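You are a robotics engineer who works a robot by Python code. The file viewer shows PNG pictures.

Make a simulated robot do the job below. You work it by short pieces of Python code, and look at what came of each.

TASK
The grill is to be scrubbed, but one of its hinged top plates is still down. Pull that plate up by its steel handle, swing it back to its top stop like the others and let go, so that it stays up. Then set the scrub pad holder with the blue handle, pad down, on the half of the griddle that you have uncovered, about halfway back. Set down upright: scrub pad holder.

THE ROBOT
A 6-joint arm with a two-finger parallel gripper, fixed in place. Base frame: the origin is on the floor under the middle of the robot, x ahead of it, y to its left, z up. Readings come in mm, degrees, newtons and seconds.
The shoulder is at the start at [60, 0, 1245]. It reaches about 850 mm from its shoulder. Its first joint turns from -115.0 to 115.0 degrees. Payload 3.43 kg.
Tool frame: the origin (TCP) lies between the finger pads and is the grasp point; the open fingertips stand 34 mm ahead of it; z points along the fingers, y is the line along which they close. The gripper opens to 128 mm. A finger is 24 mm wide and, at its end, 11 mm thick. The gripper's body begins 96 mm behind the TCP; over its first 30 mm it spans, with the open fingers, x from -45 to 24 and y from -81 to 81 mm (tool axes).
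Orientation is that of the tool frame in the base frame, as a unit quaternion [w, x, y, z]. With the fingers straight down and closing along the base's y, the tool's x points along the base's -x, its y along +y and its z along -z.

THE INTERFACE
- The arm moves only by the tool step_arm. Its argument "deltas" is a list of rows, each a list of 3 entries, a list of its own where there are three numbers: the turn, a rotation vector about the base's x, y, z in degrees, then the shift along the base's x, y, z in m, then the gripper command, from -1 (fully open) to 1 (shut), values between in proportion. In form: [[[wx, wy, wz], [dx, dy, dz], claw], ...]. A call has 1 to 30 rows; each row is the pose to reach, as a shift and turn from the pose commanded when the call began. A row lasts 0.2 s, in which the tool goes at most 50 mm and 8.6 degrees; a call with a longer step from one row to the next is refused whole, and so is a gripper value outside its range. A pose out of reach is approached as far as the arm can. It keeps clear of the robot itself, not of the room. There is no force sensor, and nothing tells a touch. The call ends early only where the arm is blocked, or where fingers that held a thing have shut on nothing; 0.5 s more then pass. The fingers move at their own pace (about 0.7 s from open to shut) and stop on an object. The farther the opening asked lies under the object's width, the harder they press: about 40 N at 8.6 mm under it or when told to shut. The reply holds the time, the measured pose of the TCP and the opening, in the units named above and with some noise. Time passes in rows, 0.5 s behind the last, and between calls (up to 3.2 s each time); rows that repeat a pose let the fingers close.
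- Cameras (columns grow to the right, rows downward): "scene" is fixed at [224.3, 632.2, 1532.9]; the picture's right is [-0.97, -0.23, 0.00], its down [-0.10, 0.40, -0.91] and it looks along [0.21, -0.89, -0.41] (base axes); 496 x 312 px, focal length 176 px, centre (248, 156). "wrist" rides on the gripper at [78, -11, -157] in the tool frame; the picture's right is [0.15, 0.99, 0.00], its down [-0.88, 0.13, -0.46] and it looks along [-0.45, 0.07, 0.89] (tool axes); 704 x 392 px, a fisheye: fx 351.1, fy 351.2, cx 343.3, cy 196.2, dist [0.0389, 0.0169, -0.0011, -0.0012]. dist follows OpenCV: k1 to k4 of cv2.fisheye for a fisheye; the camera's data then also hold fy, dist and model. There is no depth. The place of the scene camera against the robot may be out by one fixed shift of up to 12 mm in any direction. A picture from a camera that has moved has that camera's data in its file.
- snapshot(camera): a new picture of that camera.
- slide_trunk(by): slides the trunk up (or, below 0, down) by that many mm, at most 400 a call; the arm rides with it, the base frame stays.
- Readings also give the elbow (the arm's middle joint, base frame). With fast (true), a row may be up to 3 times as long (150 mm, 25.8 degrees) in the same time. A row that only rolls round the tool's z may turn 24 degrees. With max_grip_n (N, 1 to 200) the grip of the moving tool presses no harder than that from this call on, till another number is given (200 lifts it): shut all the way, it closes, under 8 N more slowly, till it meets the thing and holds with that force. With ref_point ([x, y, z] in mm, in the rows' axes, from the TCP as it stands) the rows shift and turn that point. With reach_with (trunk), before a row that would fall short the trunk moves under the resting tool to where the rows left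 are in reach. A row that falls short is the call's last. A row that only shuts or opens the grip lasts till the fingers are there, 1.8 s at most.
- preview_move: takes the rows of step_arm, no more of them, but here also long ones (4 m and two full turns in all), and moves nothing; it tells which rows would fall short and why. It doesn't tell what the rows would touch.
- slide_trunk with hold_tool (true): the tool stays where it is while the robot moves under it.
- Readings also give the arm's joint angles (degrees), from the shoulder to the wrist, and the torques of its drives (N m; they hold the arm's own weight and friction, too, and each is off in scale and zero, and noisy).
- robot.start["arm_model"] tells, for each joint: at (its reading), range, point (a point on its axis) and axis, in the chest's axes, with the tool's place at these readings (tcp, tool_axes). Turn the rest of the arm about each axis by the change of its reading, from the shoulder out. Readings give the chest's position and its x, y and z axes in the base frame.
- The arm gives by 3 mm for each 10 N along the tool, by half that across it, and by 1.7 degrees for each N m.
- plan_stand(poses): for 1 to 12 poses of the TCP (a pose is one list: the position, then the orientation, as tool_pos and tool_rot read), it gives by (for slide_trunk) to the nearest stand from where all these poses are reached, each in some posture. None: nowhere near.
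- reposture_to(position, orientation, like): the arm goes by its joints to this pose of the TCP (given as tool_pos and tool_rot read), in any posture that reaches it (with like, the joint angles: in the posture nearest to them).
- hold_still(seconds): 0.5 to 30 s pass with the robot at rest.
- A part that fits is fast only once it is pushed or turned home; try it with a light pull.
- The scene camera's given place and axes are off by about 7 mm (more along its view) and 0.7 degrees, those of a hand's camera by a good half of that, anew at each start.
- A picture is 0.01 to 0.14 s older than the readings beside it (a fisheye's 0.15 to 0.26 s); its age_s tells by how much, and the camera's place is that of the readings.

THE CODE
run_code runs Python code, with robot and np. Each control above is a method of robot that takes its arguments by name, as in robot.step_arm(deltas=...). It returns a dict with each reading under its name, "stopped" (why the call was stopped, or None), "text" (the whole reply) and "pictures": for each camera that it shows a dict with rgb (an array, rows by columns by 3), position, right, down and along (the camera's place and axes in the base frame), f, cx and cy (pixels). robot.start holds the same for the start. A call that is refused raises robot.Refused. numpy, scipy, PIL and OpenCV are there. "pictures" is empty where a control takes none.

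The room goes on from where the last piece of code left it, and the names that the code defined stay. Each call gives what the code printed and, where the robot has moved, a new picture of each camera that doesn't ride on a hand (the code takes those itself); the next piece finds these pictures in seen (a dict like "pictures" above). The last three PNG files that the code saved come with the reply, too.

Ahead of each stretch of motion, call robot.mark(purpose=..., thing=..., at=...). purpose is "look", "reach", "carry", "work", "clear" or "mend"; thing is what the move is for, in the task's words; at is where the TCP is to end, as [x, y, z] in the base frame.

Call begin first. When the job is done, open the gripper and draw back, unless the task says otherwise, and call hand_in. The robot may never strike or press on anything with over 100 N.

Request:
begin()

```text
The code runs in /workdir/runs/start0.
t: 0.0
tool_pos: [94.1, 291.8, 1451.3]
tool_rot: [0.0, 0.0, 1.0, 0.001]
finger_gap: 128.1
joint angles: [-83.3, -0.1, 0.0, 64.9, 0.0, 115.2, 83.3]
joint torques: [0.39, -7.23, 0.17, -5.9, 0.0, -0.05, 0.02]
elbow: [62.0, 35.0, 1540.9]
trunk travel left (down, up): [-925.0, 65.0]
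chest position: [0.4, -1.2, 1245.1]
chest axes: [[1.0, -0.0002, 0.0], [0.0002, 1.0, 0.0], [0.0, 0.0, 1.0]]
at 0 s; pictures: scene
```

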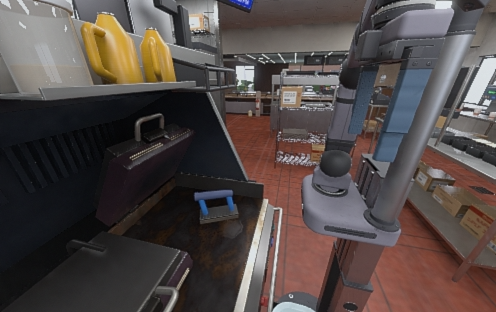

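```python
import json
from PIL import Image
s=robot.start
for k,v in s.items():
    if k!='pictures': print(k,v)
def pinfo(p):
    print({k:v for k,v in p.items() if k!='rgb'})
ps=robot.snapshot(camera='scene')['pictures']['scene']
pw=robot.snapshot(camera='wrist')['pictures']['wrist']
pinfo(ps);pinfo(pw)
def save(p,name,sc=3,box=None):
    im=Image.fromarray(p['rgb'])
    if box: im=im.crop(box)
    im.resize((int(im.width*sc),int(im.height*sc)),Image.BICUBIC).save(name)
save(ps,'s.png',3);save(pw,'w.png',2)
```

```text
stopped None
text t: 0.0
tool_pos: [94.1, 291.8, 1451.3]
tool_rot: [0.0, 0.0, 1.0, 0.001]
finger_gap: 128.1
joint angles: [-83.3, -0.1, 0.0, 64.9, 0.0, 115.2, 83.3]
joint torques: [0.39, -7.23, 0.17, -5.9, 0.0, -0.05, 0.02]
elbow: [62.0, 35.0, 1540.9]
trunk travel left (down, up): [-925.0, 65.0]
chest position: [0.4, -1.2, 1245.1]
chest axes: [[1.0, -0.0002, 0.0], [0.0002, 1.0, 0.0], [0.0, 0.0, 1.0]]
t 0.0
tool_pos [94.1, 291.8, 1451.3]
tool_rot [0.0, 0.0, 1.0, 0.001]
finger_gap 128.1
joint angles [-83.3, -0.1, 0.0, 64.9, 0.0, 115.2, 83.3]
joint torques [0.39, -7.23, 0.17, -5.9, 0.0, -0.05, 0.02]
elbow [62.0, 35.0, 1540.9]
trunk travel left (down, up) [-925.0, 65.0]
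chest position [0.4, -1.2, 1245.1]
chest axes [[1.0, -0.0002, 0.0], [0.0002, 1.0, 0.0], [0.0, 0.0, 1.0]]
arm_model {'at': [-83.32, -0.14, 0.0, 64.91, 0.0, 115.16, 83.34], 'range': [[-112.0, 112.0], [-18.0, 155.0], [0.0, 0.0], [2.0, 147.0], [-164.0, 164.0], [-115.0, 115.0], [-172.0, 172.0]], 'point': [[60.0, 0.0, -100.0], [60.0, 0.0, 0.0], [60.0, -0.2, 89.1], [64.0, 34.0, 297.1], [72.4, 106.3, 370.1], [94.1, 291.4, 457.9], [94.1, 291.5, 387.9]], 'axis': [[0.0, 0.0, -1.0], [-0.9932, 0.1163, 0.0], [0.0, 0.0, 0.0], [-0.9932, 0.1163, 0.0], [0.1052, 0.8985, 0.4263], [-0.9932, 0.1163, 0.0], [0.0002, 0.0012, -1.0]], 'slides': [False, False, False, False, False, False, False], 'tcp': [94.2, 291.7, 206.9], 'tool_axes': [[-1.0, 0.0003, -0.0002], [0.0003, 1.0, 0.0012], [0.0002, 0.0012, -1.0]]}
{'position': array([ 224.3,  632.2, 1532.9]), 'right': array([-0.9729, -0.2311,  0.    ]), 'down': array([-0.0955,  0.4021, -0.9106]), 'along': array([ 0.2104, -0.886 , -0.4133]), 'f': 175.8, 'cx': 248.0, 'cy': 156.0, 'age_s': 0.052}
{'position': array([  15.1,  279.4, 1608.7]), 'right': array([-0.1478,  0.989 ,  0.001 ]), 'down': array([0.8804, 0.1311, 0.4556]), 'along': array([ 0.4505,  0.0682, -0.8902]), 'f': 351.1, 'cx': 343.3, 'cy': 196.2, 'fy': 351.2, 'dist': array([ 0.0389,  0.0169, -0.0011, -0.0012]), 'model': 'fisheye', 'age_s': 0.246}
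at 0 s; pictures: s.png, w.png
```

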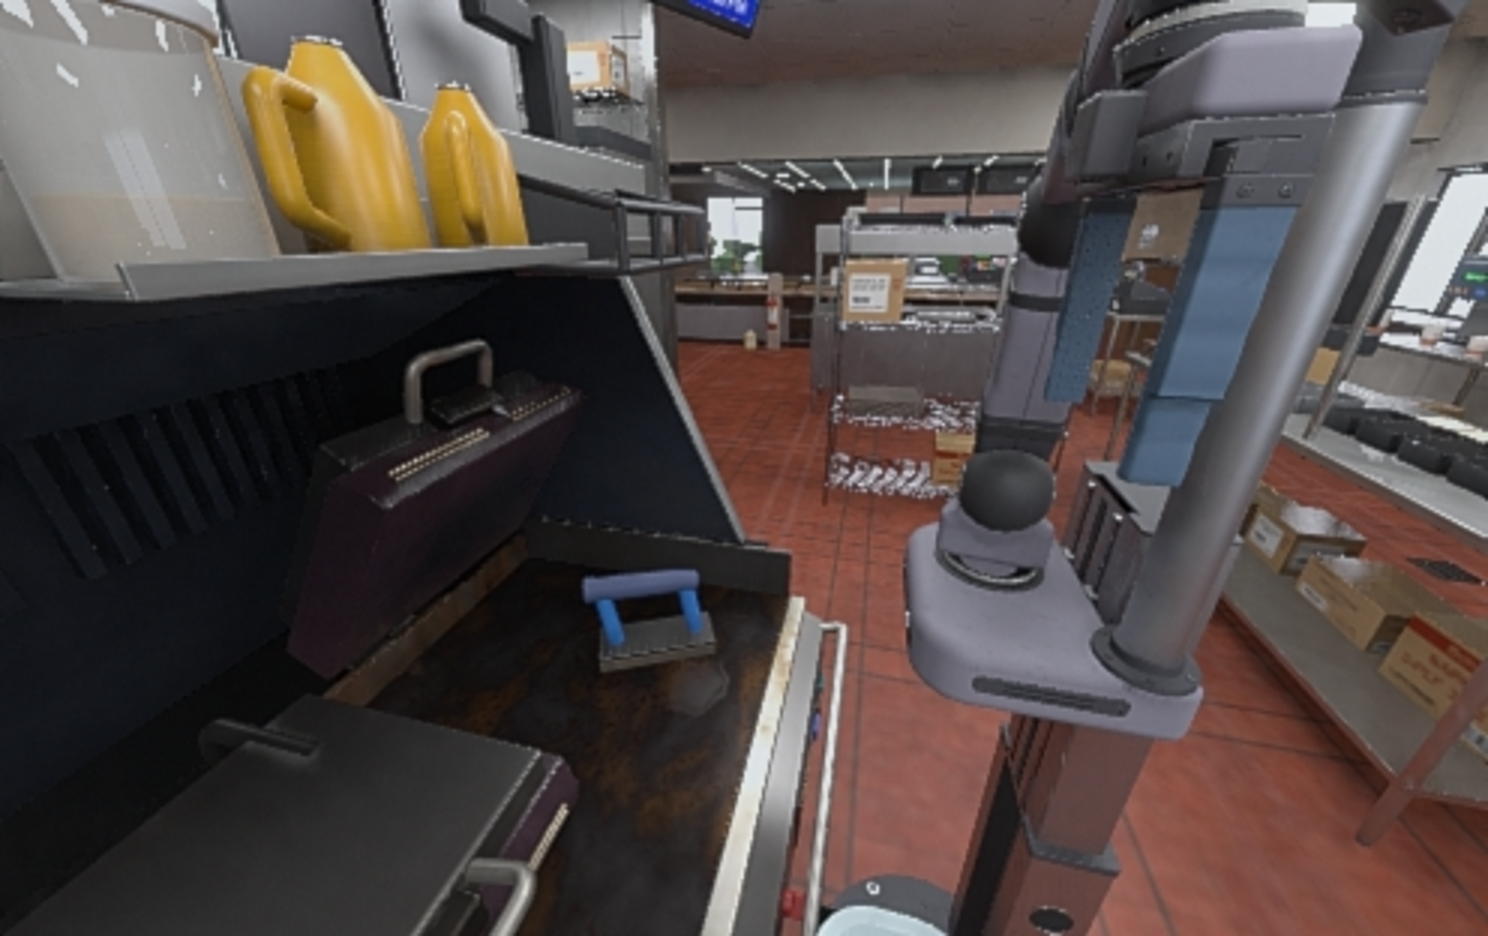

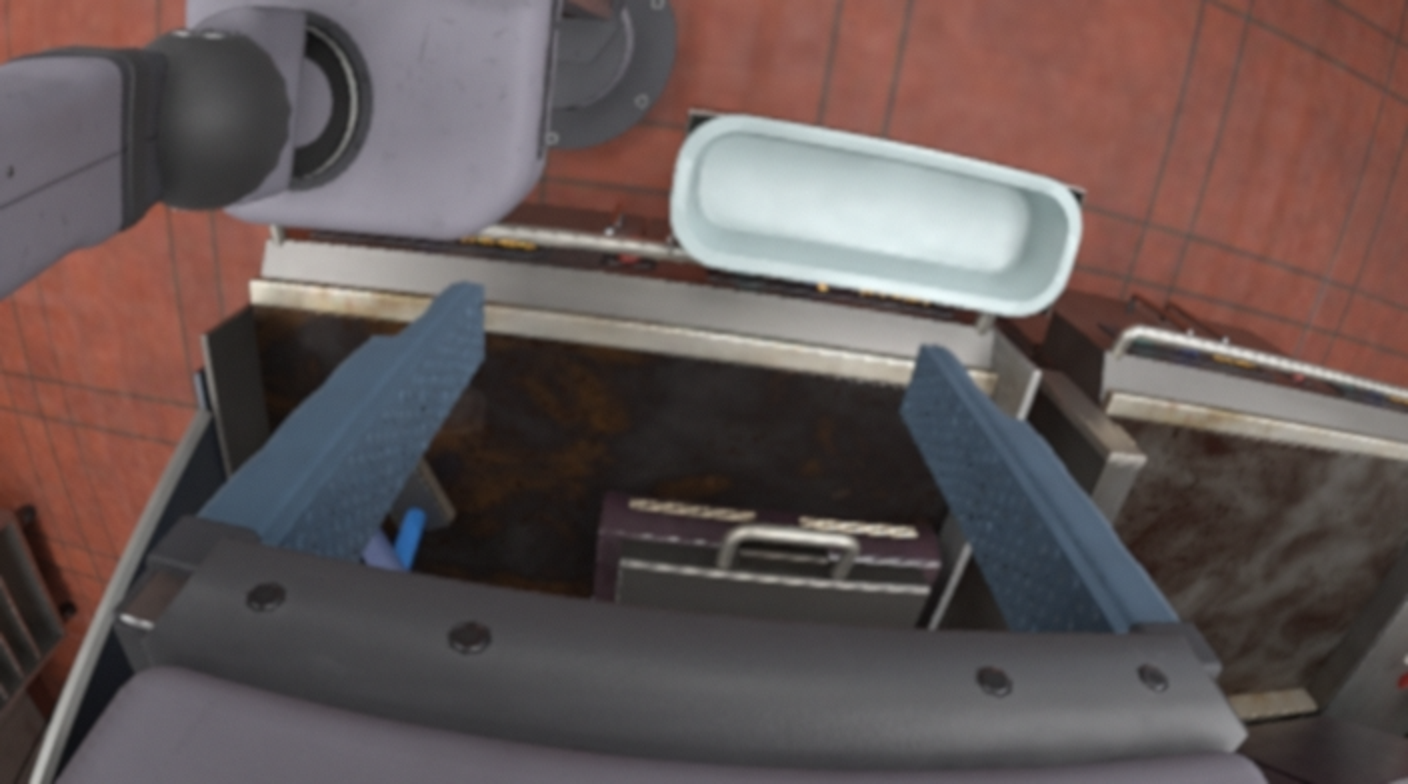

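```python
import cv2
from scipy.spatial.transform import Rotation as Rot
from scipy.optimize import least_squares
from PIL import ImageDraw
def ray(p,u,v):
    if p.get('model')=='fisheye':
        x=(u-p['cx'])/p['f'];y=(v-p['cy'])/p['fy'];td=np.hypot(x,y);th=td;k=p['dist']
        for _ in range(20):
            f=th*(1+k[0]*th**2+k[1]*th**4+k[2]*th**6+k[3]*th**8)-td
            th-=f/(1+3*k[0]*th**2+5*k[1]*th**4+7*k[2]*th**6+9*k[3]*th**8)
        s_=np.sin(th)/max(td,1e-9)
        d=np.array([x*s_,y*s_,np.cos(th)])
    else:
        d=np.array([(u-p['cx'])/p['f'],(v-p['cy'])/p['f'],1.])
    w=d[0]*np.array(p['right'])+d[1]*np.array(p['down'])+d[2]*np.array(p['along'])
    return np.array(p['position'],float),w/np.linalg.norm(w)
def proj(p,X):
    X=np.array(X,float)-p['position']
    x,y,z=X@p['right'],X@p['down'],X@p['along']
    if p.get('model')=='fisheye':
        r=np.hypot(x,y);th=np.arctan2(r,z);k=p['dist']
        td=th*(1+k[0]*th**2+k[1]*th**4+k[2]*th**6+k[3]*th**8)
        return np.stack([p['cx']+p['f']*td*x/r,p['cy']+p['fy']*td*y/r],-1)
    return np.stack([p['cx']+p['f']*x/z,p['cy']+p['f']*y/z],-1)
def tri(*obs):
    A=np.zeros((3,3));b=np.zeros(3);rs=[ray(*o) for o in obs]
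    for o,d in rs:
        M=np.eye(3)-np.outer(d,d);A+=M;b+=M@o
    X=np.linalg.solve(A,b)
    return X.round(1),[round(float(np.linalg.norm(np.cross(X-o,d))),1) for o,d in rs]
def onp(p,u,v,val,ax=2):
    o,d=ray(p,u,v);return (o+d*(val-o[ax])/d[ax]).round(1)
def snap(cam,n=6):
    L=[robot.snapshot(camera=cam)['pictures'][cam] for _ in range(n)]
    p=dict(L[-1]);p['rgb']=np.mean([l['rgb'] for l in L],0).round().astype(np.uint8);return p
def crop(p,name,box,sc=8,gam=0.7,step=10,pts=None,lines=None):
    a=(255*(p['rgb']/255.)**gam).astype(np.uint8)
    im=Image.fromarray(a).crop(box);im=im.resize((int(im.width*sc),int(im.height*sc)),Image.BICUBIC)
    d=ImageDraw.Draw(im)
    T=lambda u,v:((u-box[0]+.5)*sc,(v-box[1]+.5)*sc)
    for u in range(-(-box[0]//step)*step,box[2],step):
        x=T(u,0)[0];d.line([x,0,x,8],fill='yellow');d.text((x+2,8),str(u),fill='yellow')
        for v in range(-(-box[1]//step)*step,box[3],step):
            y=T(0,v)[1];d.point([(x,y),(x+1,y),(x,y+1),(x+1,y+1)],fill='cyan')
    for v in range(-(-box[1]//step)*step,box[3],step):
        y=T(0,v)[1];d.line([0,y,8,y],fill='yellow');d.text((10,y-5),str(v),fill='yellow')
    if pts is not None:
        for X in pts:
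            x,y=T(*proj(p,X));d.ellipse([x-3,y-3,x+3,y+3],outline='red')
    if lines is not None:
        for L in lines:
            L=np.array(L,float)
            for a_,b_ in zip(L[:-1],L[1:]):
                d.line([T(*proj(p,a_+(b_-a_)*t)) for t in np.linspace(0,1,12)],fill='lime')
    im.save(name)
S0=snap('scene');W0=snap('wrist')
crop(S0,'a.png',(50,200,290,312),6)
crop(S0,'b.png',(80,90,290,235),7,0.6)
crop(W0,'c.png',(90,100,580,330),3,0.8,20)
print(robot.snapshot(camera='scene')['text'])
```

```text
taken
at 0 s; pictures: a.png, b.png, c.png
```

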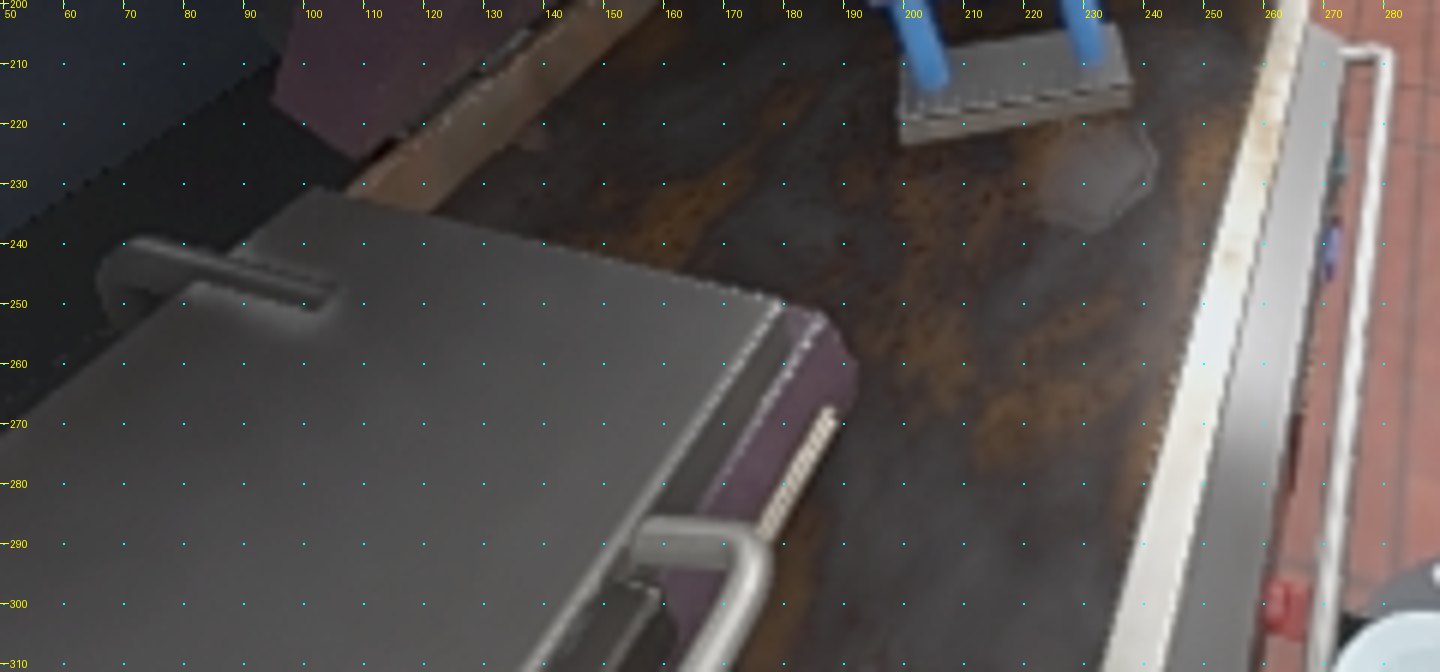

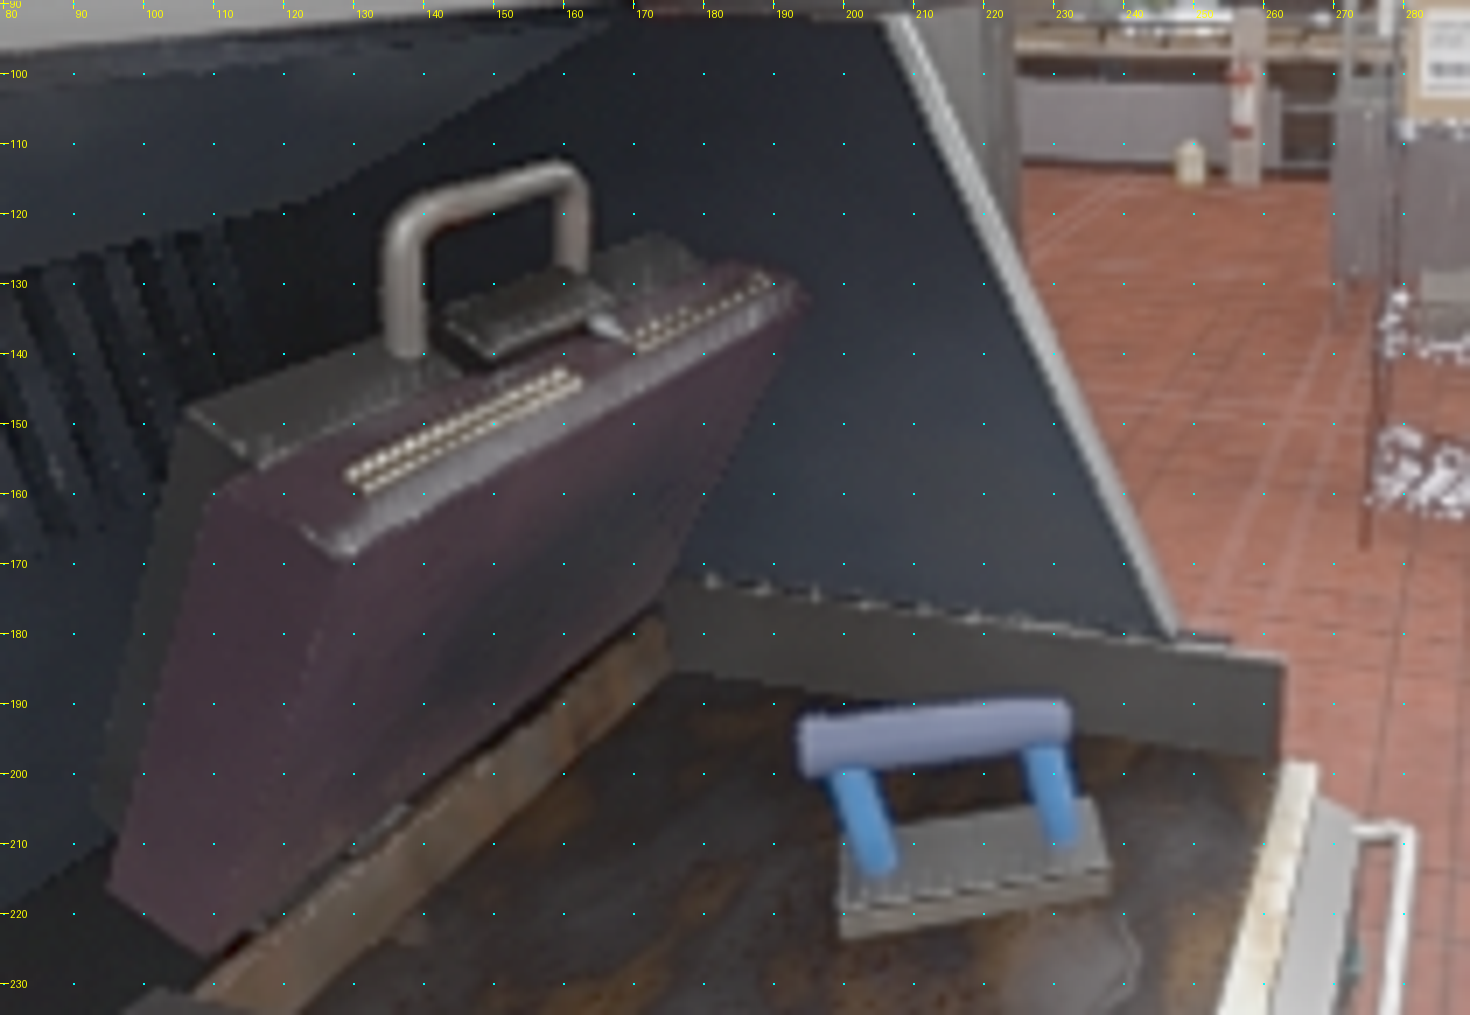

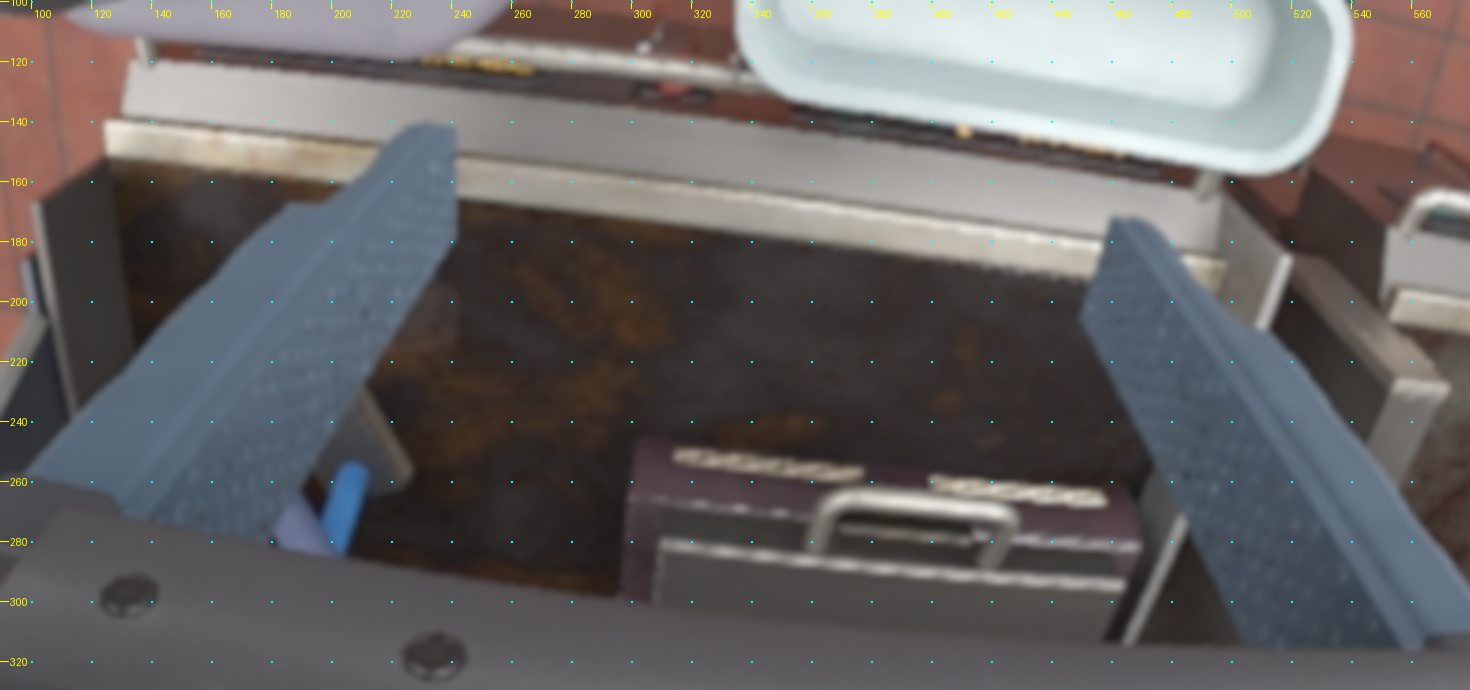

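```python
M={'housing top front -y':((179.5,249.5),(309,280)),
'purple top front -y':((186,252),(299,265)),
'purple bottom front -y':((192.5,260),(302,245)),
'strip end':((187.5,268),(314,252)),
'handle corner':((174,290),(366.5,266)),
'handle root':((156,290),(361.5,281)),
'lip -y back':((263,198.5),(125.5,151.5)),
'lip -y front':((267.5,199),(124.5,140)),
'guard top front':((263,183.5),(101,167)),
'holder corner top':((199.5,219),(225,260)),
'holder post':((204.8,212.5),(207,257)),
'red':((263,300),(313,129)),
}
for k,(a,b) in M.items(): print(k,tri((S0,*a),(W0,*b)))
crop(W0,'c.png',(280,230,490,320),7,0.8,10)
crop(S0,'a.png',(0,0,260,130),6,0.8,10)
```

```text
housing top front -y (array([549.9, 281.1, 993.1]), [1.5, 1.5])
purple top front -y (array([550.1, 252.7, 943.4]), [1.1, 1.1])
purple bottom front -y (array([527.4, 251.6, 899. ]), [3.7, 3.7])
strip end (array([530.7, 285.1, 908.4]), [1.8, 1.8])
handle corner (array([ 485.8,  401.4, 1001.8]), [0.9, 0.9])
handle root (array([547.8, 402.9, 979.5]), [0.3, 0.3])
lip -y back (array([ 336.7, -210.7,  877. ]), [5.3, 5.3])
lip -y front (array([ 309.2, -213. ,  874.9]), [3.6, 3.6])
guard top front (array([ 340.2, -219.9,  973.8]), [3.3, 3.3])
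holder corner top (array([602.1,  55.7, 904.1]), [0.1, 0.1])
holder post (array([599.3,   7. , 904.1]), [1.9, 1.9])
red (array([262.5, 244.8, 761.6]), [6.5, 6.5])
at 0 s; pictures: c.png, a.png
```

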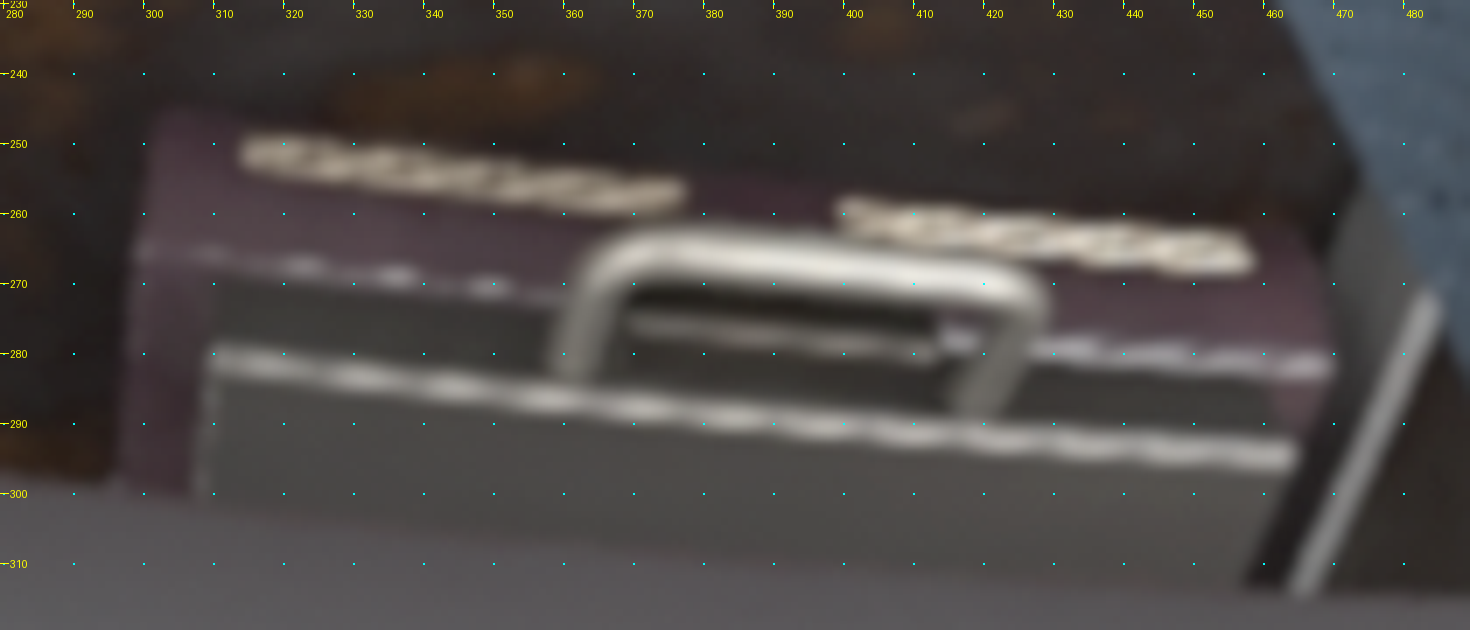

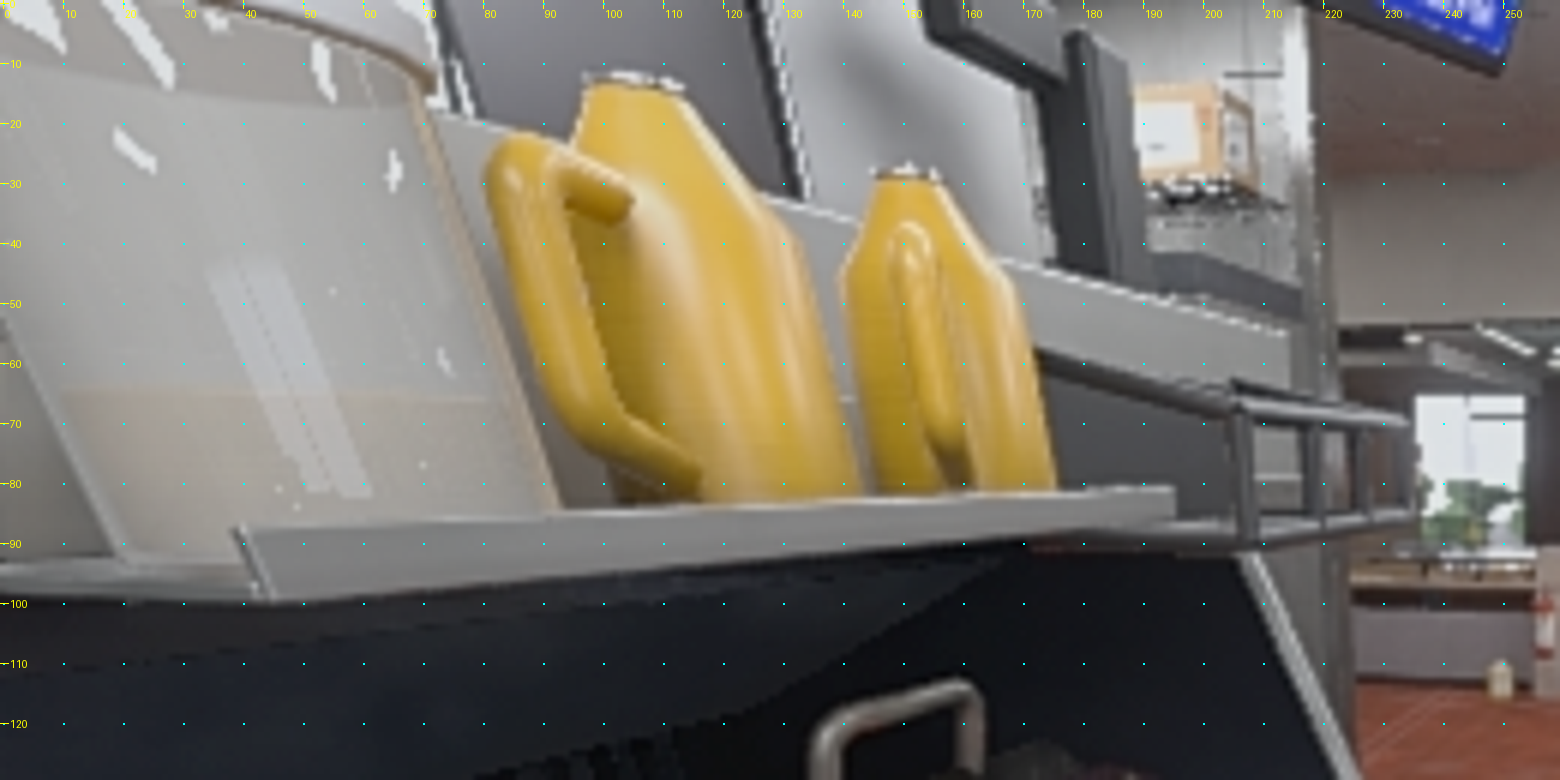

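```python
print('lip', [onp(W0,*a,877) for a in [(125.5,151.5),(300,173),(400,186),(450,192),(497,194)]])
print('lip S', [onp(S0,*a,877) for a in [(263,198.5),(254.5,230),(243.5,270),(233,311)]])
print('housing', [onp(W0,*a,993) for a in [(309,280.5),(464,294.5)]])
print('housing S', [onp(S0,*a,993) for a in [(179.5,249.5),(138,311),(102,230.5),(50,271)]])
print('purple', [onp(W0,*a,943) for a in [(299,265),(469.5,282)]])
print('handle', [onp(W0,*a,1001) for a in [(363.5,270),(375,265.5),(395,267.5),(418,269.5),(426.5,273)]])
print('handle S', [onp(S0,*a,1001) for a in [(174.5,294),(166,311)]])
print('back of griddle', [onp(S0,*a,877) for a in [(175.5,185.5),(121,234),(262,198)]])
# raised plate
for yy in (130,150,170,190,210):
    print(yy,'housing top front +y',onp(S0,106,148,yy,1),'purple top',onp(S0,110,159.5,yy+28,1),'purple bottom',onp(S0,127.5,169,yy+28,1),'rear',onp(S0,95,216,yy+28,1),onp(S0,109,226,yy+28,1))
    print('   other end',onp(S0,173,123,yy-366,1),onp(S0,195,131,yy-366-28,1))
    print('   handle',onp(S0,137,120.5,yy-121,1),onp(S0,161,113,yy-245,1),'roots',onp(S0,137.5,139,yy-121,1),onp(S0,161,129,yy-245,1))
```

```text
lip [array([ 342. , -214.6,  877. ]), array([341.2, 229.2, 877. ]), array([339.6, 461.9, 877. ]), array([336.6, 586.3, 877. ]), array([323.3, 710.6, 877. ])]
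lip S [array([ 332.3, -205. ,  877. ]), array([334.8,  35. , 877. ]), array([337.6, 227.5, 877. ]), array([337.1, 356.2, 877. ])]
housing [array([553.4, 280.8, 993. ]), array([552.1, 661.3, 993. ])]
housing S [array([548.3, 282.1, 993. ]), array([550.6, 460.5, 993. ]), array([884.9, 278.4, 993. ]), array([889.8, 438.1, 993. ])]
purple [array([551.8, 252.3, 943. ]), array([551.4, 692. , 943. ])]
handle [array([ 497.5,  397.3, 1001. ]), array([ 481.5,  420.1, 1001. ]), array([ 481.2,  465.5, 1001. ]), array([ 480.6,  519. , 1001. ]), array([ 488.3,  541.5, 1001. ])]
handle S [array([ 479.9,  408.8, 1001. ]), array([ 478. ,  446.9, 1001. ])]
back of griddle [array([ 914.4, -205.7,  877. ]), array([923.2, 198.3, 877. ]), array([ 338.8, -208.2,  877. ])]
130 housing top front +y [ 924.5  130.  1272.7] purple top [ 886.1  158.  1239.2] purple bottom [ 815.6  158.  1206.3] rear [1111.4  158.   905.9] [1046.4  158.   855.5]
   other end [ 871.6 -236.  1289. ] [ 755.  -264.  1241.7]
   handle [ 864.7    9.  1358.8] [ 838.6 -115.  1369.2] roots [ 888.7    9.  1272.9] [ 857.8 -115.  1287.7]
150 housing top front +y [ 896.6  150.  1283. ] purple top [ 858.2  178.  1251.6] purple bottom [ 790.7  178.  1220.1] rear [1074.   178.   932.4] [1011.7  178.   884.1]
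   other end [ 856.7 -216.  1294.7] [ 743.2 -244.  1248.2]
   handle [ 844.2   29.  1364.4] [ 822.1  -95.  1373.6] roots [ 867.4   29.  1281.3] [ 840.8  -95.  1294.3]
170 housing top front +y [ 868.7  170.  1293.4] purple top [ 830.3  198.  1264. ] purple bottom [ 765.7  198.  1233.9] rear [1036.6  198.   958.8] [977.  198.  912.7]
   other end [ 841.8 -196.  1300.3] [ 731.3 -224.  1254.7]
   handle [ 823.6   49.  1370. ] [ 805.7  -75.  1378. ] roots [ 846.    49.  1289.6] [ 823.9  -75.  1300.9]
190 housing top front +y [ 840.9  190.  1303.8] purple top [ 802.4  218.  1276.4] purple bottom [ 740.8  218.  1247.6] rear [999.2 218.  985.2] [942.3 218.  941.2]
   other end [ 826.9 -176.  1305.9] [ 719.5 -204.  1261.2]
   handle [ 803.1   69.  1375.6] [ 789.3  -55.  1382.4] roots [ 824.7   69.  1297.9] [ 806.9  -55.  1307.4]
210 housing top front +y [ 813.   210.  1314.1] purple top [ 774.5  238.  1288.8] purple bottom [ 715.8  238.  1261.4] rear [ 961.8  238.  1011.7] [907.7 238.  969.8]
   other end [ 812.  -156.  1311.5] [ 707.7 -184.  1267.7]
   handle [ 782.5   89.  1381.2] [ 772.8  -35.  1386.7] roots [ 803.4   89.  1306.3] [ 789.9  -35.  1314. ]
at 0 s; pictures: none, as the robot has not moved
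```

```python
for yy in (-215,-235,-255):
    print(yy,[onp(S0,*a,yy,1) for a in [(207.5,92),(247,180),(169,92),(126,116),(263,183.5)]])
for zz in (1440,1460,1470,1480,1490):
    a=onp(S0,45,99.5,zz);print(zz,a,onp(S0,40,87.5,a[0],0),onp(S0,195,86,a[0],0),onp(S0,195,80.5,a[0],0),onp(S0,0,98.5,zz))
def Rq(q): return Rot.from_quat([q[1],q[2],q[3],q[0]]).as_matrix()
R0=Rq(s['tool_rot']);P0=np.array(s['tool_pos'])
def boxl(x,y,z):
    L=[]
    for zz in z: L.append([(x[0],y[0],zz),(x[1],y[0],zz),(x[1],y[1],zz),(x[0],y[1],zz),(x[0],y[0],zz)])
    for xx in x:
        for yy in y: L.append([(xx,yy,z[0]),(xx,yy,z[1])])
    return L
L=[np.array(l)@R0.T+P0 for l in boxl((-45,24),(-81,81),(-96,-126))]
crop(S0,'a.png',(300,0,496,200),5,0.8,10,pts=[P0],lines=L)
crop(W0,'b.png',(500,250,704,392),6,0.6,10)
```

```text
-215 [array([ 630.4, -215. , 1462.1]), array([ 431.5, -215. ,  984. ]), array([ 846.9, -215. , 1458.3]), array([1165. , -215. , 1319.2]), array([ 337.3, -215. ,  974.3])]
-235 [array([ 639.9, -235. , 1460.5]), array([ 436.3, -235. ,  971. ]), array([ 861.6, -235. , 1456.5]), array([1187.2, -235. , 1314.2]), array([ 340. , -235. ,  961.1])]
-255 [array([ 649.5, -255. , 1458.8]), array([ 441.2, -255. ,  958.1]), array([ 876.3, -255. , 1454.7]), array([1209.4, -255. , 1309.1]), array([ 342.7, -255. ,  947.9])]
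1440 [1275.    55.9 1440. ] [1275.    54.3 1489. ] [ 1275.  -1261.6  1434.5] [ 1275.  -1275.5  1490. ] [1523.    75.8 1440. ]
1460 [1048.8  180.  1460. ] [1048.8  178.7 1498.4] [1048.8 -853.9 1455.7] [1048.8 -864.8 1499.3] [1243.4  195.6 1460. ]
1470 [ 935.7  242.  1470. ] [ 935.7  241.  1503.2] [ 935.7 -650.  1466.3] [ 935.7 -659.4 1503.9] [1103.6  255.5 1470. ]
1480 [ 822.6  304.1 1480. ] [ 822.6  303.2 1507.9] [ 822.6 -446.2 1476.9] [ 822.6 -454.1 1508.5] [ 963.8  315.4 1480. ]
1490 [ 709.5  366.1 1490. ] [ 709.5  365.4 1512.6] [ 709.5 -242.3 1487.5] [ 709.5 -248.7 1513.1] [ 824.   375.3 1490. ]
at 0 s; pictures: a.png, b.png
```

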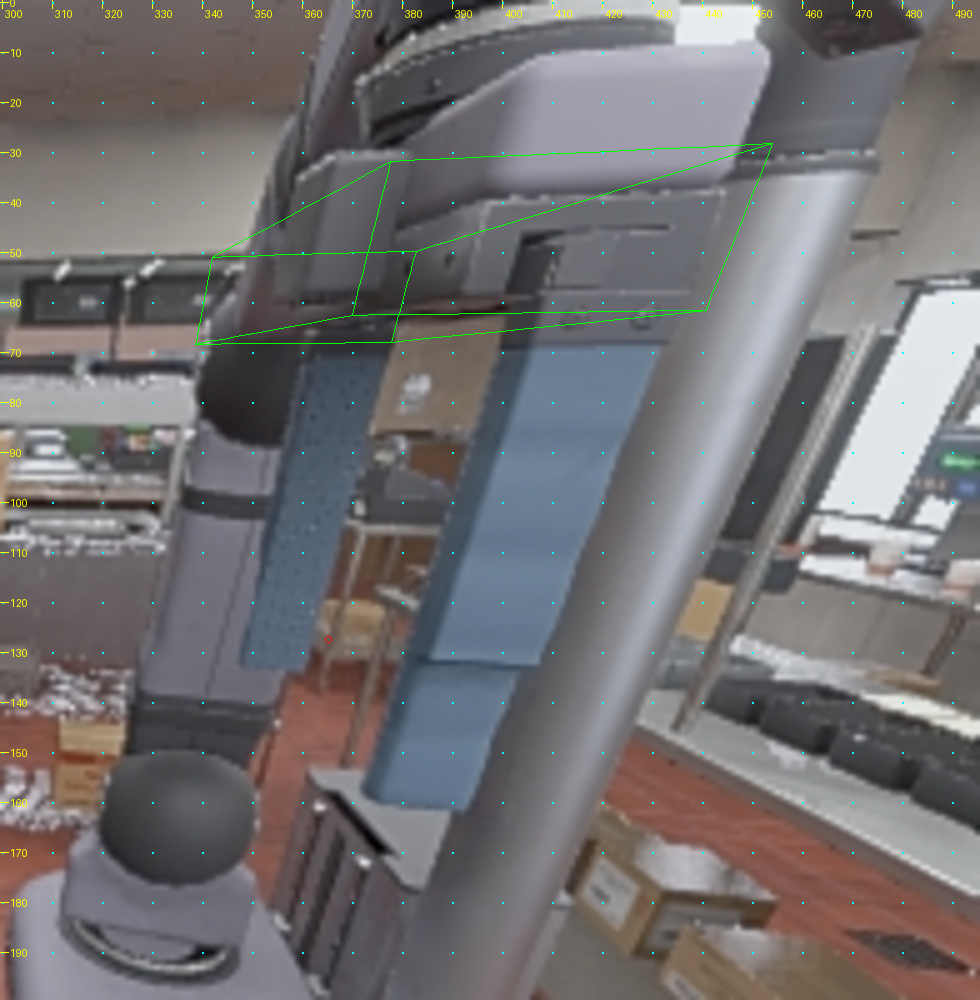

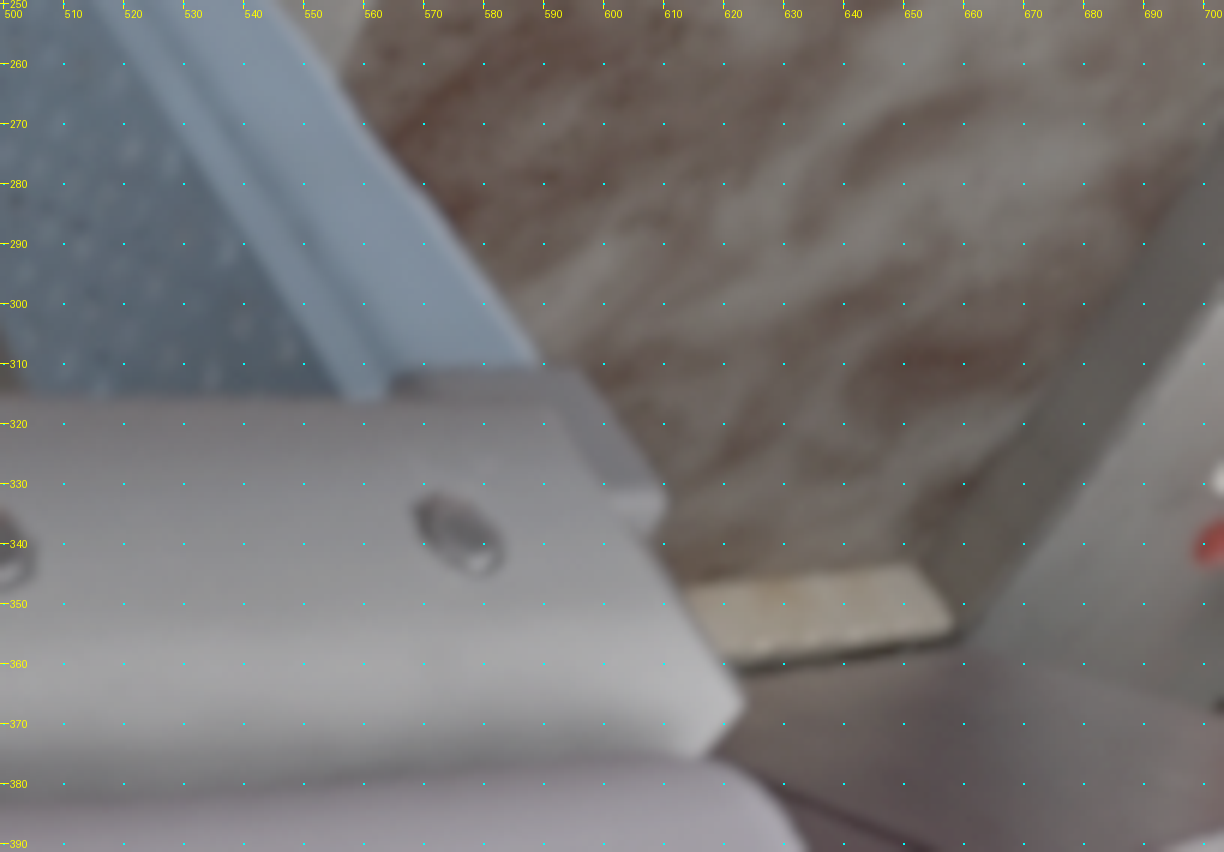

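```python
am=s['arm_model'];Q0=np.array(am['at']);AX=np.array(am['axis'],float);PT=np.array(am['point'],float);RG=np.array(am['range'])
CH=np.array(s['chest position'])
def fk(q,ch=None,all_=False):
    ch=CH if ch is None else ch
    R=np.eye(3);t=np.zeros(3);pts=[];axs=[]
    for i in range(7):
        pts.append(R@PT[i]+t+ch);axs.append(R@AX[i])
        if i==2: continue
        Ri=Rot.from_rotvec(AX[i]/np.linalg.norm(AX[i])*np.radians(q[i]-Q0[i])).as_matrix()
        t=R@(PT[i]-Ri@PT[i])+t;R=R@Ri
    P=R@np.array(am['tcp'])+t+ch;Rt=R@np.array(am['tool_axes']).T
    return (P,Rt,np.array(pts),np.array(axs)) if all_ else (P,Rt)
IDX=[0,1,3,4,5,6]
def ik(P,R,q0,ch=None):
    def f(x):
        q=np.zeros(7);q[IDX]=x;p,r=fk(q,ch)
        return np.r_[p-P,300*Rot.from_matrix(r@R.T).as_rotvec()]
    x0=np.clip(np.array(q0,float)[IDX],RG[IDX,0]+.01,RG[IDX,1]-.01)
    r=least_squares(f,x0,bounds=(RG[IDX,0],RG[IDX,1]));q=np.zeros(7);q[IDX]=r.x
    return q,np.linalg.norm(r.fun)
def Rbar(al,psi):
    a,p=np.radians([al,psi]);d=np.array([np.cos(a),0,-np.sin(a)]);Y=np.array([0,1.,0])
    z=np.cos(p)*d+np.sin(p)*Y;x=-np.sin(p)*d+np.cos(p)*Y
    return np.stack([x,np.cross(z,x),z],1)
def quat(R):
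    q=Rot.from_matrix(R).as_quat();return [float(q[3]),*map(float,q[:3])]
H=np.array([986,907.]);B0=np.array([481,1001.])
def swing(pt,th,H_=None):
    H_=H if H_ is None else H_
    c,s_=np.cos(np.radians(th)),np.sin(np.radians(th));v=np.array(pt,float)-H_
    return H_+np.array([c*v[0]+s_*v[1],-s_*v[0]+c*v[1]])
np.set_printoptions(precision=1,suppress=True,linewidth=160)
for psi in (15,22,30):
  for dz in (0,60):
    print('psi',psi,'dz',dz);q=np.array([-50,60,0,90,0,-40,90.])
    for th in (0,14,28,42,50,56,58):
        al=22-th*25/56;R=Rbar(al,psi);b=swing(B0,th);P=np.array([b[0],450,b[1]])-8*R[:,2]
        ch=CH+[0,0,dz];q,e=ik(P,R,q,ch);w=P-251*R[:,2]
        print(th,P,q,round(e,1),round(np.linalg.norm(w-ch-[60,0,0])))
print(fk(Q0,all_=True)[2])
```

```text
psi 15 dz 0
0 [ 473.8  447.9 1003.9] [-63.8  60.8   0.   95.9  57.8 -54.6  75. ] 0.0 454
14 [ 511.3  447.9 1122.5] [-60.5  47.6   0.   98.4  58.4 -53.1  64.5] 0.0 445
28 [ 576.6  447.9 1228.4] [-54.2  41.8   0.   89.8  57.9 -47.2  52.6] 0.0 474
42 [ 665.9  447.9 1315.2] [-46.6  46.4   0.   68.4  59.5 -37.3  39.3] 0.0 535
50 [ 725.7  447.9 1354.2] [-42.3  56.7   0.   44.8  68.3 -29.5  24.4] 0.0 581
56 [ 773.8  447.9 1377.8] [-38.9  72.2   0.   13.3  92.3 -23.   -4.7] 14.9 620
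58 [ 790.4  447.9 1384.6] [-37.6  72.2   0.   13.3  89.6 -21.   -2.4] 27.7 633
psi 15 dz 60
0 [ 473.8  447.9 1003.9] [-63.8  71.2   0.   89.   55.9 -56.4  78.5] 0.0 477
14 [ 511.3  447.9 1122.5] [-60.5  56.7   0.   95.1  54.9 -56.4  70.6] 0.0 457
28 [ 576.6  447.9 1228.4] [-54.2  49.1   0.   89.6  52.8 -51.2  60.3] 0.0 475
42 [ 665.9  447.9 1315.2] [-46.6  51.6   0.   70.9  51.8 -41.7  49.2] 0.0 529
50 [ 725.7  447.9 1354.2] [-42.3  60.    0.   50.   56.  -33.5  38.7] 0.0 573
56 [ 773.8  447.9 1377.8] [-39.   77.7   0.   13.3  80.5 -23.9   8.3] 6.6 611
58 [ 790.4  447.9 1384.6] [-37.8  77.5   0.   13.3  77.6 -22.2  10.7] 19.4 624
psi 22 dz 0
0 [ 474.1  447.  1003.8] [-60.8  59.5   0.  101.4  43.8 -55.1  84.6] 0.0 434
14 [ 511.6  447.  1122.4] [-57.3  45.5   0.  103.9  44.5 -51.5  74.4] 0.0 425
28 [ 576.9  447.  1228.3] [-51.   39.2   0.   95.2  43.7 -43.4  63.6] 0.0 456
42 [ 666.2  447.  1315.2] [-43.5  43.4   0.   74.   43.8 -31.9  53.3] 0.0 521
50 [ 726.   447.  1354.2] [-39.3  52.7   0.   52.2  49.8 -22.9  42.3] 0.0 570
56 [ 774.1  447.  1377.8] [-36.3  71.9   0.   13.3  97.1 -14.1  -9.1] 5.4 610
58 [ 790.7  447.  1384.6] [-35.2  72.    0.   13.3  92.8 -12.5  -5.2] 19.1 624
psi 22 dz 60
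0 [ 474.1  447.  1003.8] [-60.8  70.    0.   94.5  42.2 -57.7  87.6] 0.0 459
14 [ 511.6  447.  1122.4] [-57.3  55.    0.  100.5  41.5 -56.   79.6] 0.0 437
28 [ 576.9  447.  1228.3] [-51.   46.8   0.   94.8  39.  -48.9  70.3] 0.0 457
42 [ 666.2  447.  1315.2] [-43.5  48.9   0.   76.2  36.6 -37.8  62. ] 0.0 515
50 [ 726.   447.  1354.2] [-39.3  56.5   0.   56.6  38.  -28.9  55.4] 0.0 561
56 [ 774.1  447.  1377.8] [-36.3  71.4   0.   25.4  56.6 -17.2  32.8] 0.0 601
58 [ 790.7  447.  1384.6] [-35.3  77.4   0.   13.3  71.3 -13.6  16.9] 10.3 615
psi 30 dz 0
0 [ 474.6  446.  1003.6] [-56.5  59.    0.  105.8  27.9 -57.4  94. ] 0.0 418
14 [ 512.1  446.  1122.3] [-53.   44.1   0.  108.4  27.8 -51.4  85.2] 0.0 408
28 [ 577.4  446.  1228.2] [-46.8  37.3   0.   99.2  25.3 -40.8  77.5] 0.0 442
42 [ 666.7  446.  1315.2] [-39.6  41.6   0.   77.5  20.8 -27.8  73.5] 0.0 512
50 [ 726.5  446.  1354.2] [-35.6  50.6   0.   56.   18.7 -17.8  71.9] 0.0 563
56 [ 774.6  446.  1377.9] [-32.9  71.7   0.   13.3 129.6  -3.7 -41.3] 0.4 604
58 [ 791.2  446.  1384.6] [-32.   71.8   0.   13.3 122.9  -2.2 -35. ] 14.9 619
psi 30 dz 60
0 [ 474.6  446.  1003.6] [-56.5  69.8   0.   98.7  26.9 -60.7  95.9] 0.0 444
14 [ 512.1  446.  1122.3] [-53.   54.    0.  104.8  25.8 -57.   88.7] 0.0 421
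28 [ 577.4  446.  1228.2] [-46.8  45.3   0.   98.8  22.2 -47.8  81.9] 0.0 444
42 [ 666.7  446.  1315.2] [-39.6  47.2   0.   79.7  16.7 -35.2  78.3] 0.0 505
50 [ 726.5  446.  1354.2] [-35.6  54.6   0.   60.2  13.1 -25.7  78. ] 0.0 554
56 [ 774.6  446.  1377.9] [-32.9  67.5   0.   32.8  12.6 -13.2  76.1] 0.0 595
58 [ 791.2  446.  1384.6] [-32.   77.2   0.   13.3  26.3  -4.4  61.7] 5.7 610
[[  60.4   -1.2 1145.1]
 [  60.4   -1.2 1245.1]
 [  60.4   -1.4 1334.2]
 [  64.4   32.8 1542.2]
 [  72.8  105.1 1615.2]
 [  94.5  290.2 1703. ]
 [  94.5  290.3 1633. ]]
at 0 s; pictures: none, as the robot has not moved
```

```python
def spose(th,psi=30,yc=445,off=15,a0=22,a1=-4,B=None,H_=None):
    B=B0 if B is None else B
    al=a0+(a1-a0)*th/56;R=Rbar(al,psi);b=swing(B,th,H_);return np.array([b[0],yc,b[1]])-off*R[:,2],R
for top in (54,56,57,58,59,60,61):
    poses=[[*map(float,P),*quat(R)] for P,R in [spose(t) for t in (0,15,30,45,top)]]
    r=robot.plan_stand(poses=poses);P,R=spose(top);w=P-251*R[:,2]
    print(top,r['text'],round(np.linalg.norm(w-CH-[60,0,0])),round(np.linalg.norm(w-CH-[60,0,60])))
```

```text
54 by: None 580 571
56 by: None 594 585
57 by: None 602 593
58 by: None 609 600
59 by: None 616 607
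60 by: None 624 615
61 by: None 631 622
at 0 s; pictures: scene
```

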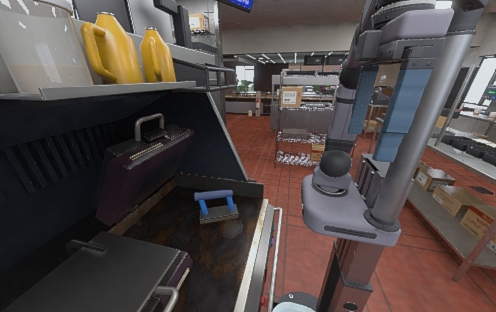

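```python
for t in (0,15,30,40,45,48,50,52,54,56):
    P,R=spose(t);r=robot.plan_stand(poses=[[*map(float,P),*quat(R)]]);w=P-251*R[:,2]
    print(t,P,r['text'],round(np.linalg.norm(w-CH-[60,0,0])),round(np.linalg.norm(w-CH-[60,0,60])))
def rows_from(Pc,Rc,poses,g):
    gs=np.broadcast_to(g,len(poses))
    return [[list(map(float,np.degrees(Rot.from_matrix(R@Rc.T).as_rotvec()))),list(map(float,(P-Pc)/1000)),float(gg)] for (P,R),gg in zip(poses,gs)]
P,R=spose(0);qg,e=ik(P-90*R[:,2],R,[-56,60,0,100,28,-57,94]);print(qg,e)
path=[fk(Q0+(qg-Q0)*t) for t in np.linspace(0,1,17)[1:]]+[spose(t) for t in (0,10,20,30,40,45,48,50,52,54,56,58)]
for p in path: print(p[0],p[1][:,2]*100)
r=robot.preview_move(deltas=rows_from(P0,R0,path,-1));print(r['text'])
```

```text
0 [ 469.   437.5 1005.9] by: 0.0 407 434
15 [ 510.   437.5 1131.9] by: 0.0 398 411
30 [ 582.8  437.5 1242.7] by: 0.0 440 440
40 [ 646.6  437.5 1304.4] by: 0.0 490 484
45 [ 682.4  437.5 1330.8] by: 0.0 520 513
48 [ 705.   437.5 1345.1] by: 0.0 539 531
50 [ 720.4  437.5 1354. ] by: 0.0 552 544
52 [ 736.2  437.5 1362.3] by: 0.0 566 557
54 [ 752.2  437.5 1370.1] by: None 580 571
56 [ 768.6  437.5 1377.3] by: None 594 585
[-63.3  48.3   0.  127.9  32.2 -67.8  99.3] 2.4291487409391637e-11
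[  99.8  343.1 1418.1] [ -2.3   8.3 -99.6]
[ 106.1  391.4 1383.3] [ -4.4  16.5 -98.5]
[ 114.2  434.9 1348.2] [ -6.   24.8 -96.7]
[ 124.9  473.2 1313. ] [ -6.6  32.9 -94.2]
[ 138.7  505.7 1278.2] [ -5.8  40.7 -91.1]
[ 155.9  532.  1244. ] [ -3.5  48.  -87.6]
[ 176.5  551.4 1210.6] [  0.6  54.6 -83.8]
[ 200.4  563.4 1178.4] [  6.4  60.1 -79.7]
[ 227.   567.5 1147.8] [ 13.9  64.2 -75.4]
[ 255.5  563.4 1119.4] [ 22.7  66.8 -70.9]
[ 284.7  551.1 1093.8] [ 32.6  67.6 -66.1]
[ 313.4  530.9 1071.9] [ 43.   66.7 -60.9]
[ 340.2  503.5 1054.3] [ 53.5  64.1 -55. ]
[ 363.7  470.2 1041.9] [ 63.5  60.2 -48.4]
[ 382.9  432.6 1035.4] [ 72.6  55.3 -40.9]
[ 396.7  392.5 1035.1] [ 80.3  50.  -32.4]
[ 469.   437.5 1005.9] [ 80.3  50.  -32.4]
[ 492.6  437.5 1091.1] [ 82.7  50.  -25.8]
[ 530.9  437.5 1170.9] [ 84.5  50.  -19.1]
[ 582.8  437.5 1242.7] [ 85.7  50.  -12.2]
[ 646.6  437.5 1304.4] [86.4 50.  -5.2]
[ 682.4  437.5 1330.8] [86.6 50.  -1.7]
[ 705.   437.5 1345.1] [86.6 50.   0.4]
[ 720.4  437.5 1354. ] [86.6 50.   1.8]
[ 736.2  437.5 1362.3] [86.5 50.   3.2]
[ 752.2  437.5 1370.1] [86.5 50.   4.6]
[ 768.6  437.5 1377.3] [86.4 50.   6. ]
[ 785.2  437.5 1384. ] [86.3 50.   7.4]
would fall short: row 28 (row 28: the arm is stretched; short by 8.0 mm and 0.0 degrees; the last pose is in reach with the trunk moved by 50.0 mm; with reach_with the robot looks for a place from which the rows are in reach)
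at 0 s; pictures: scene
```

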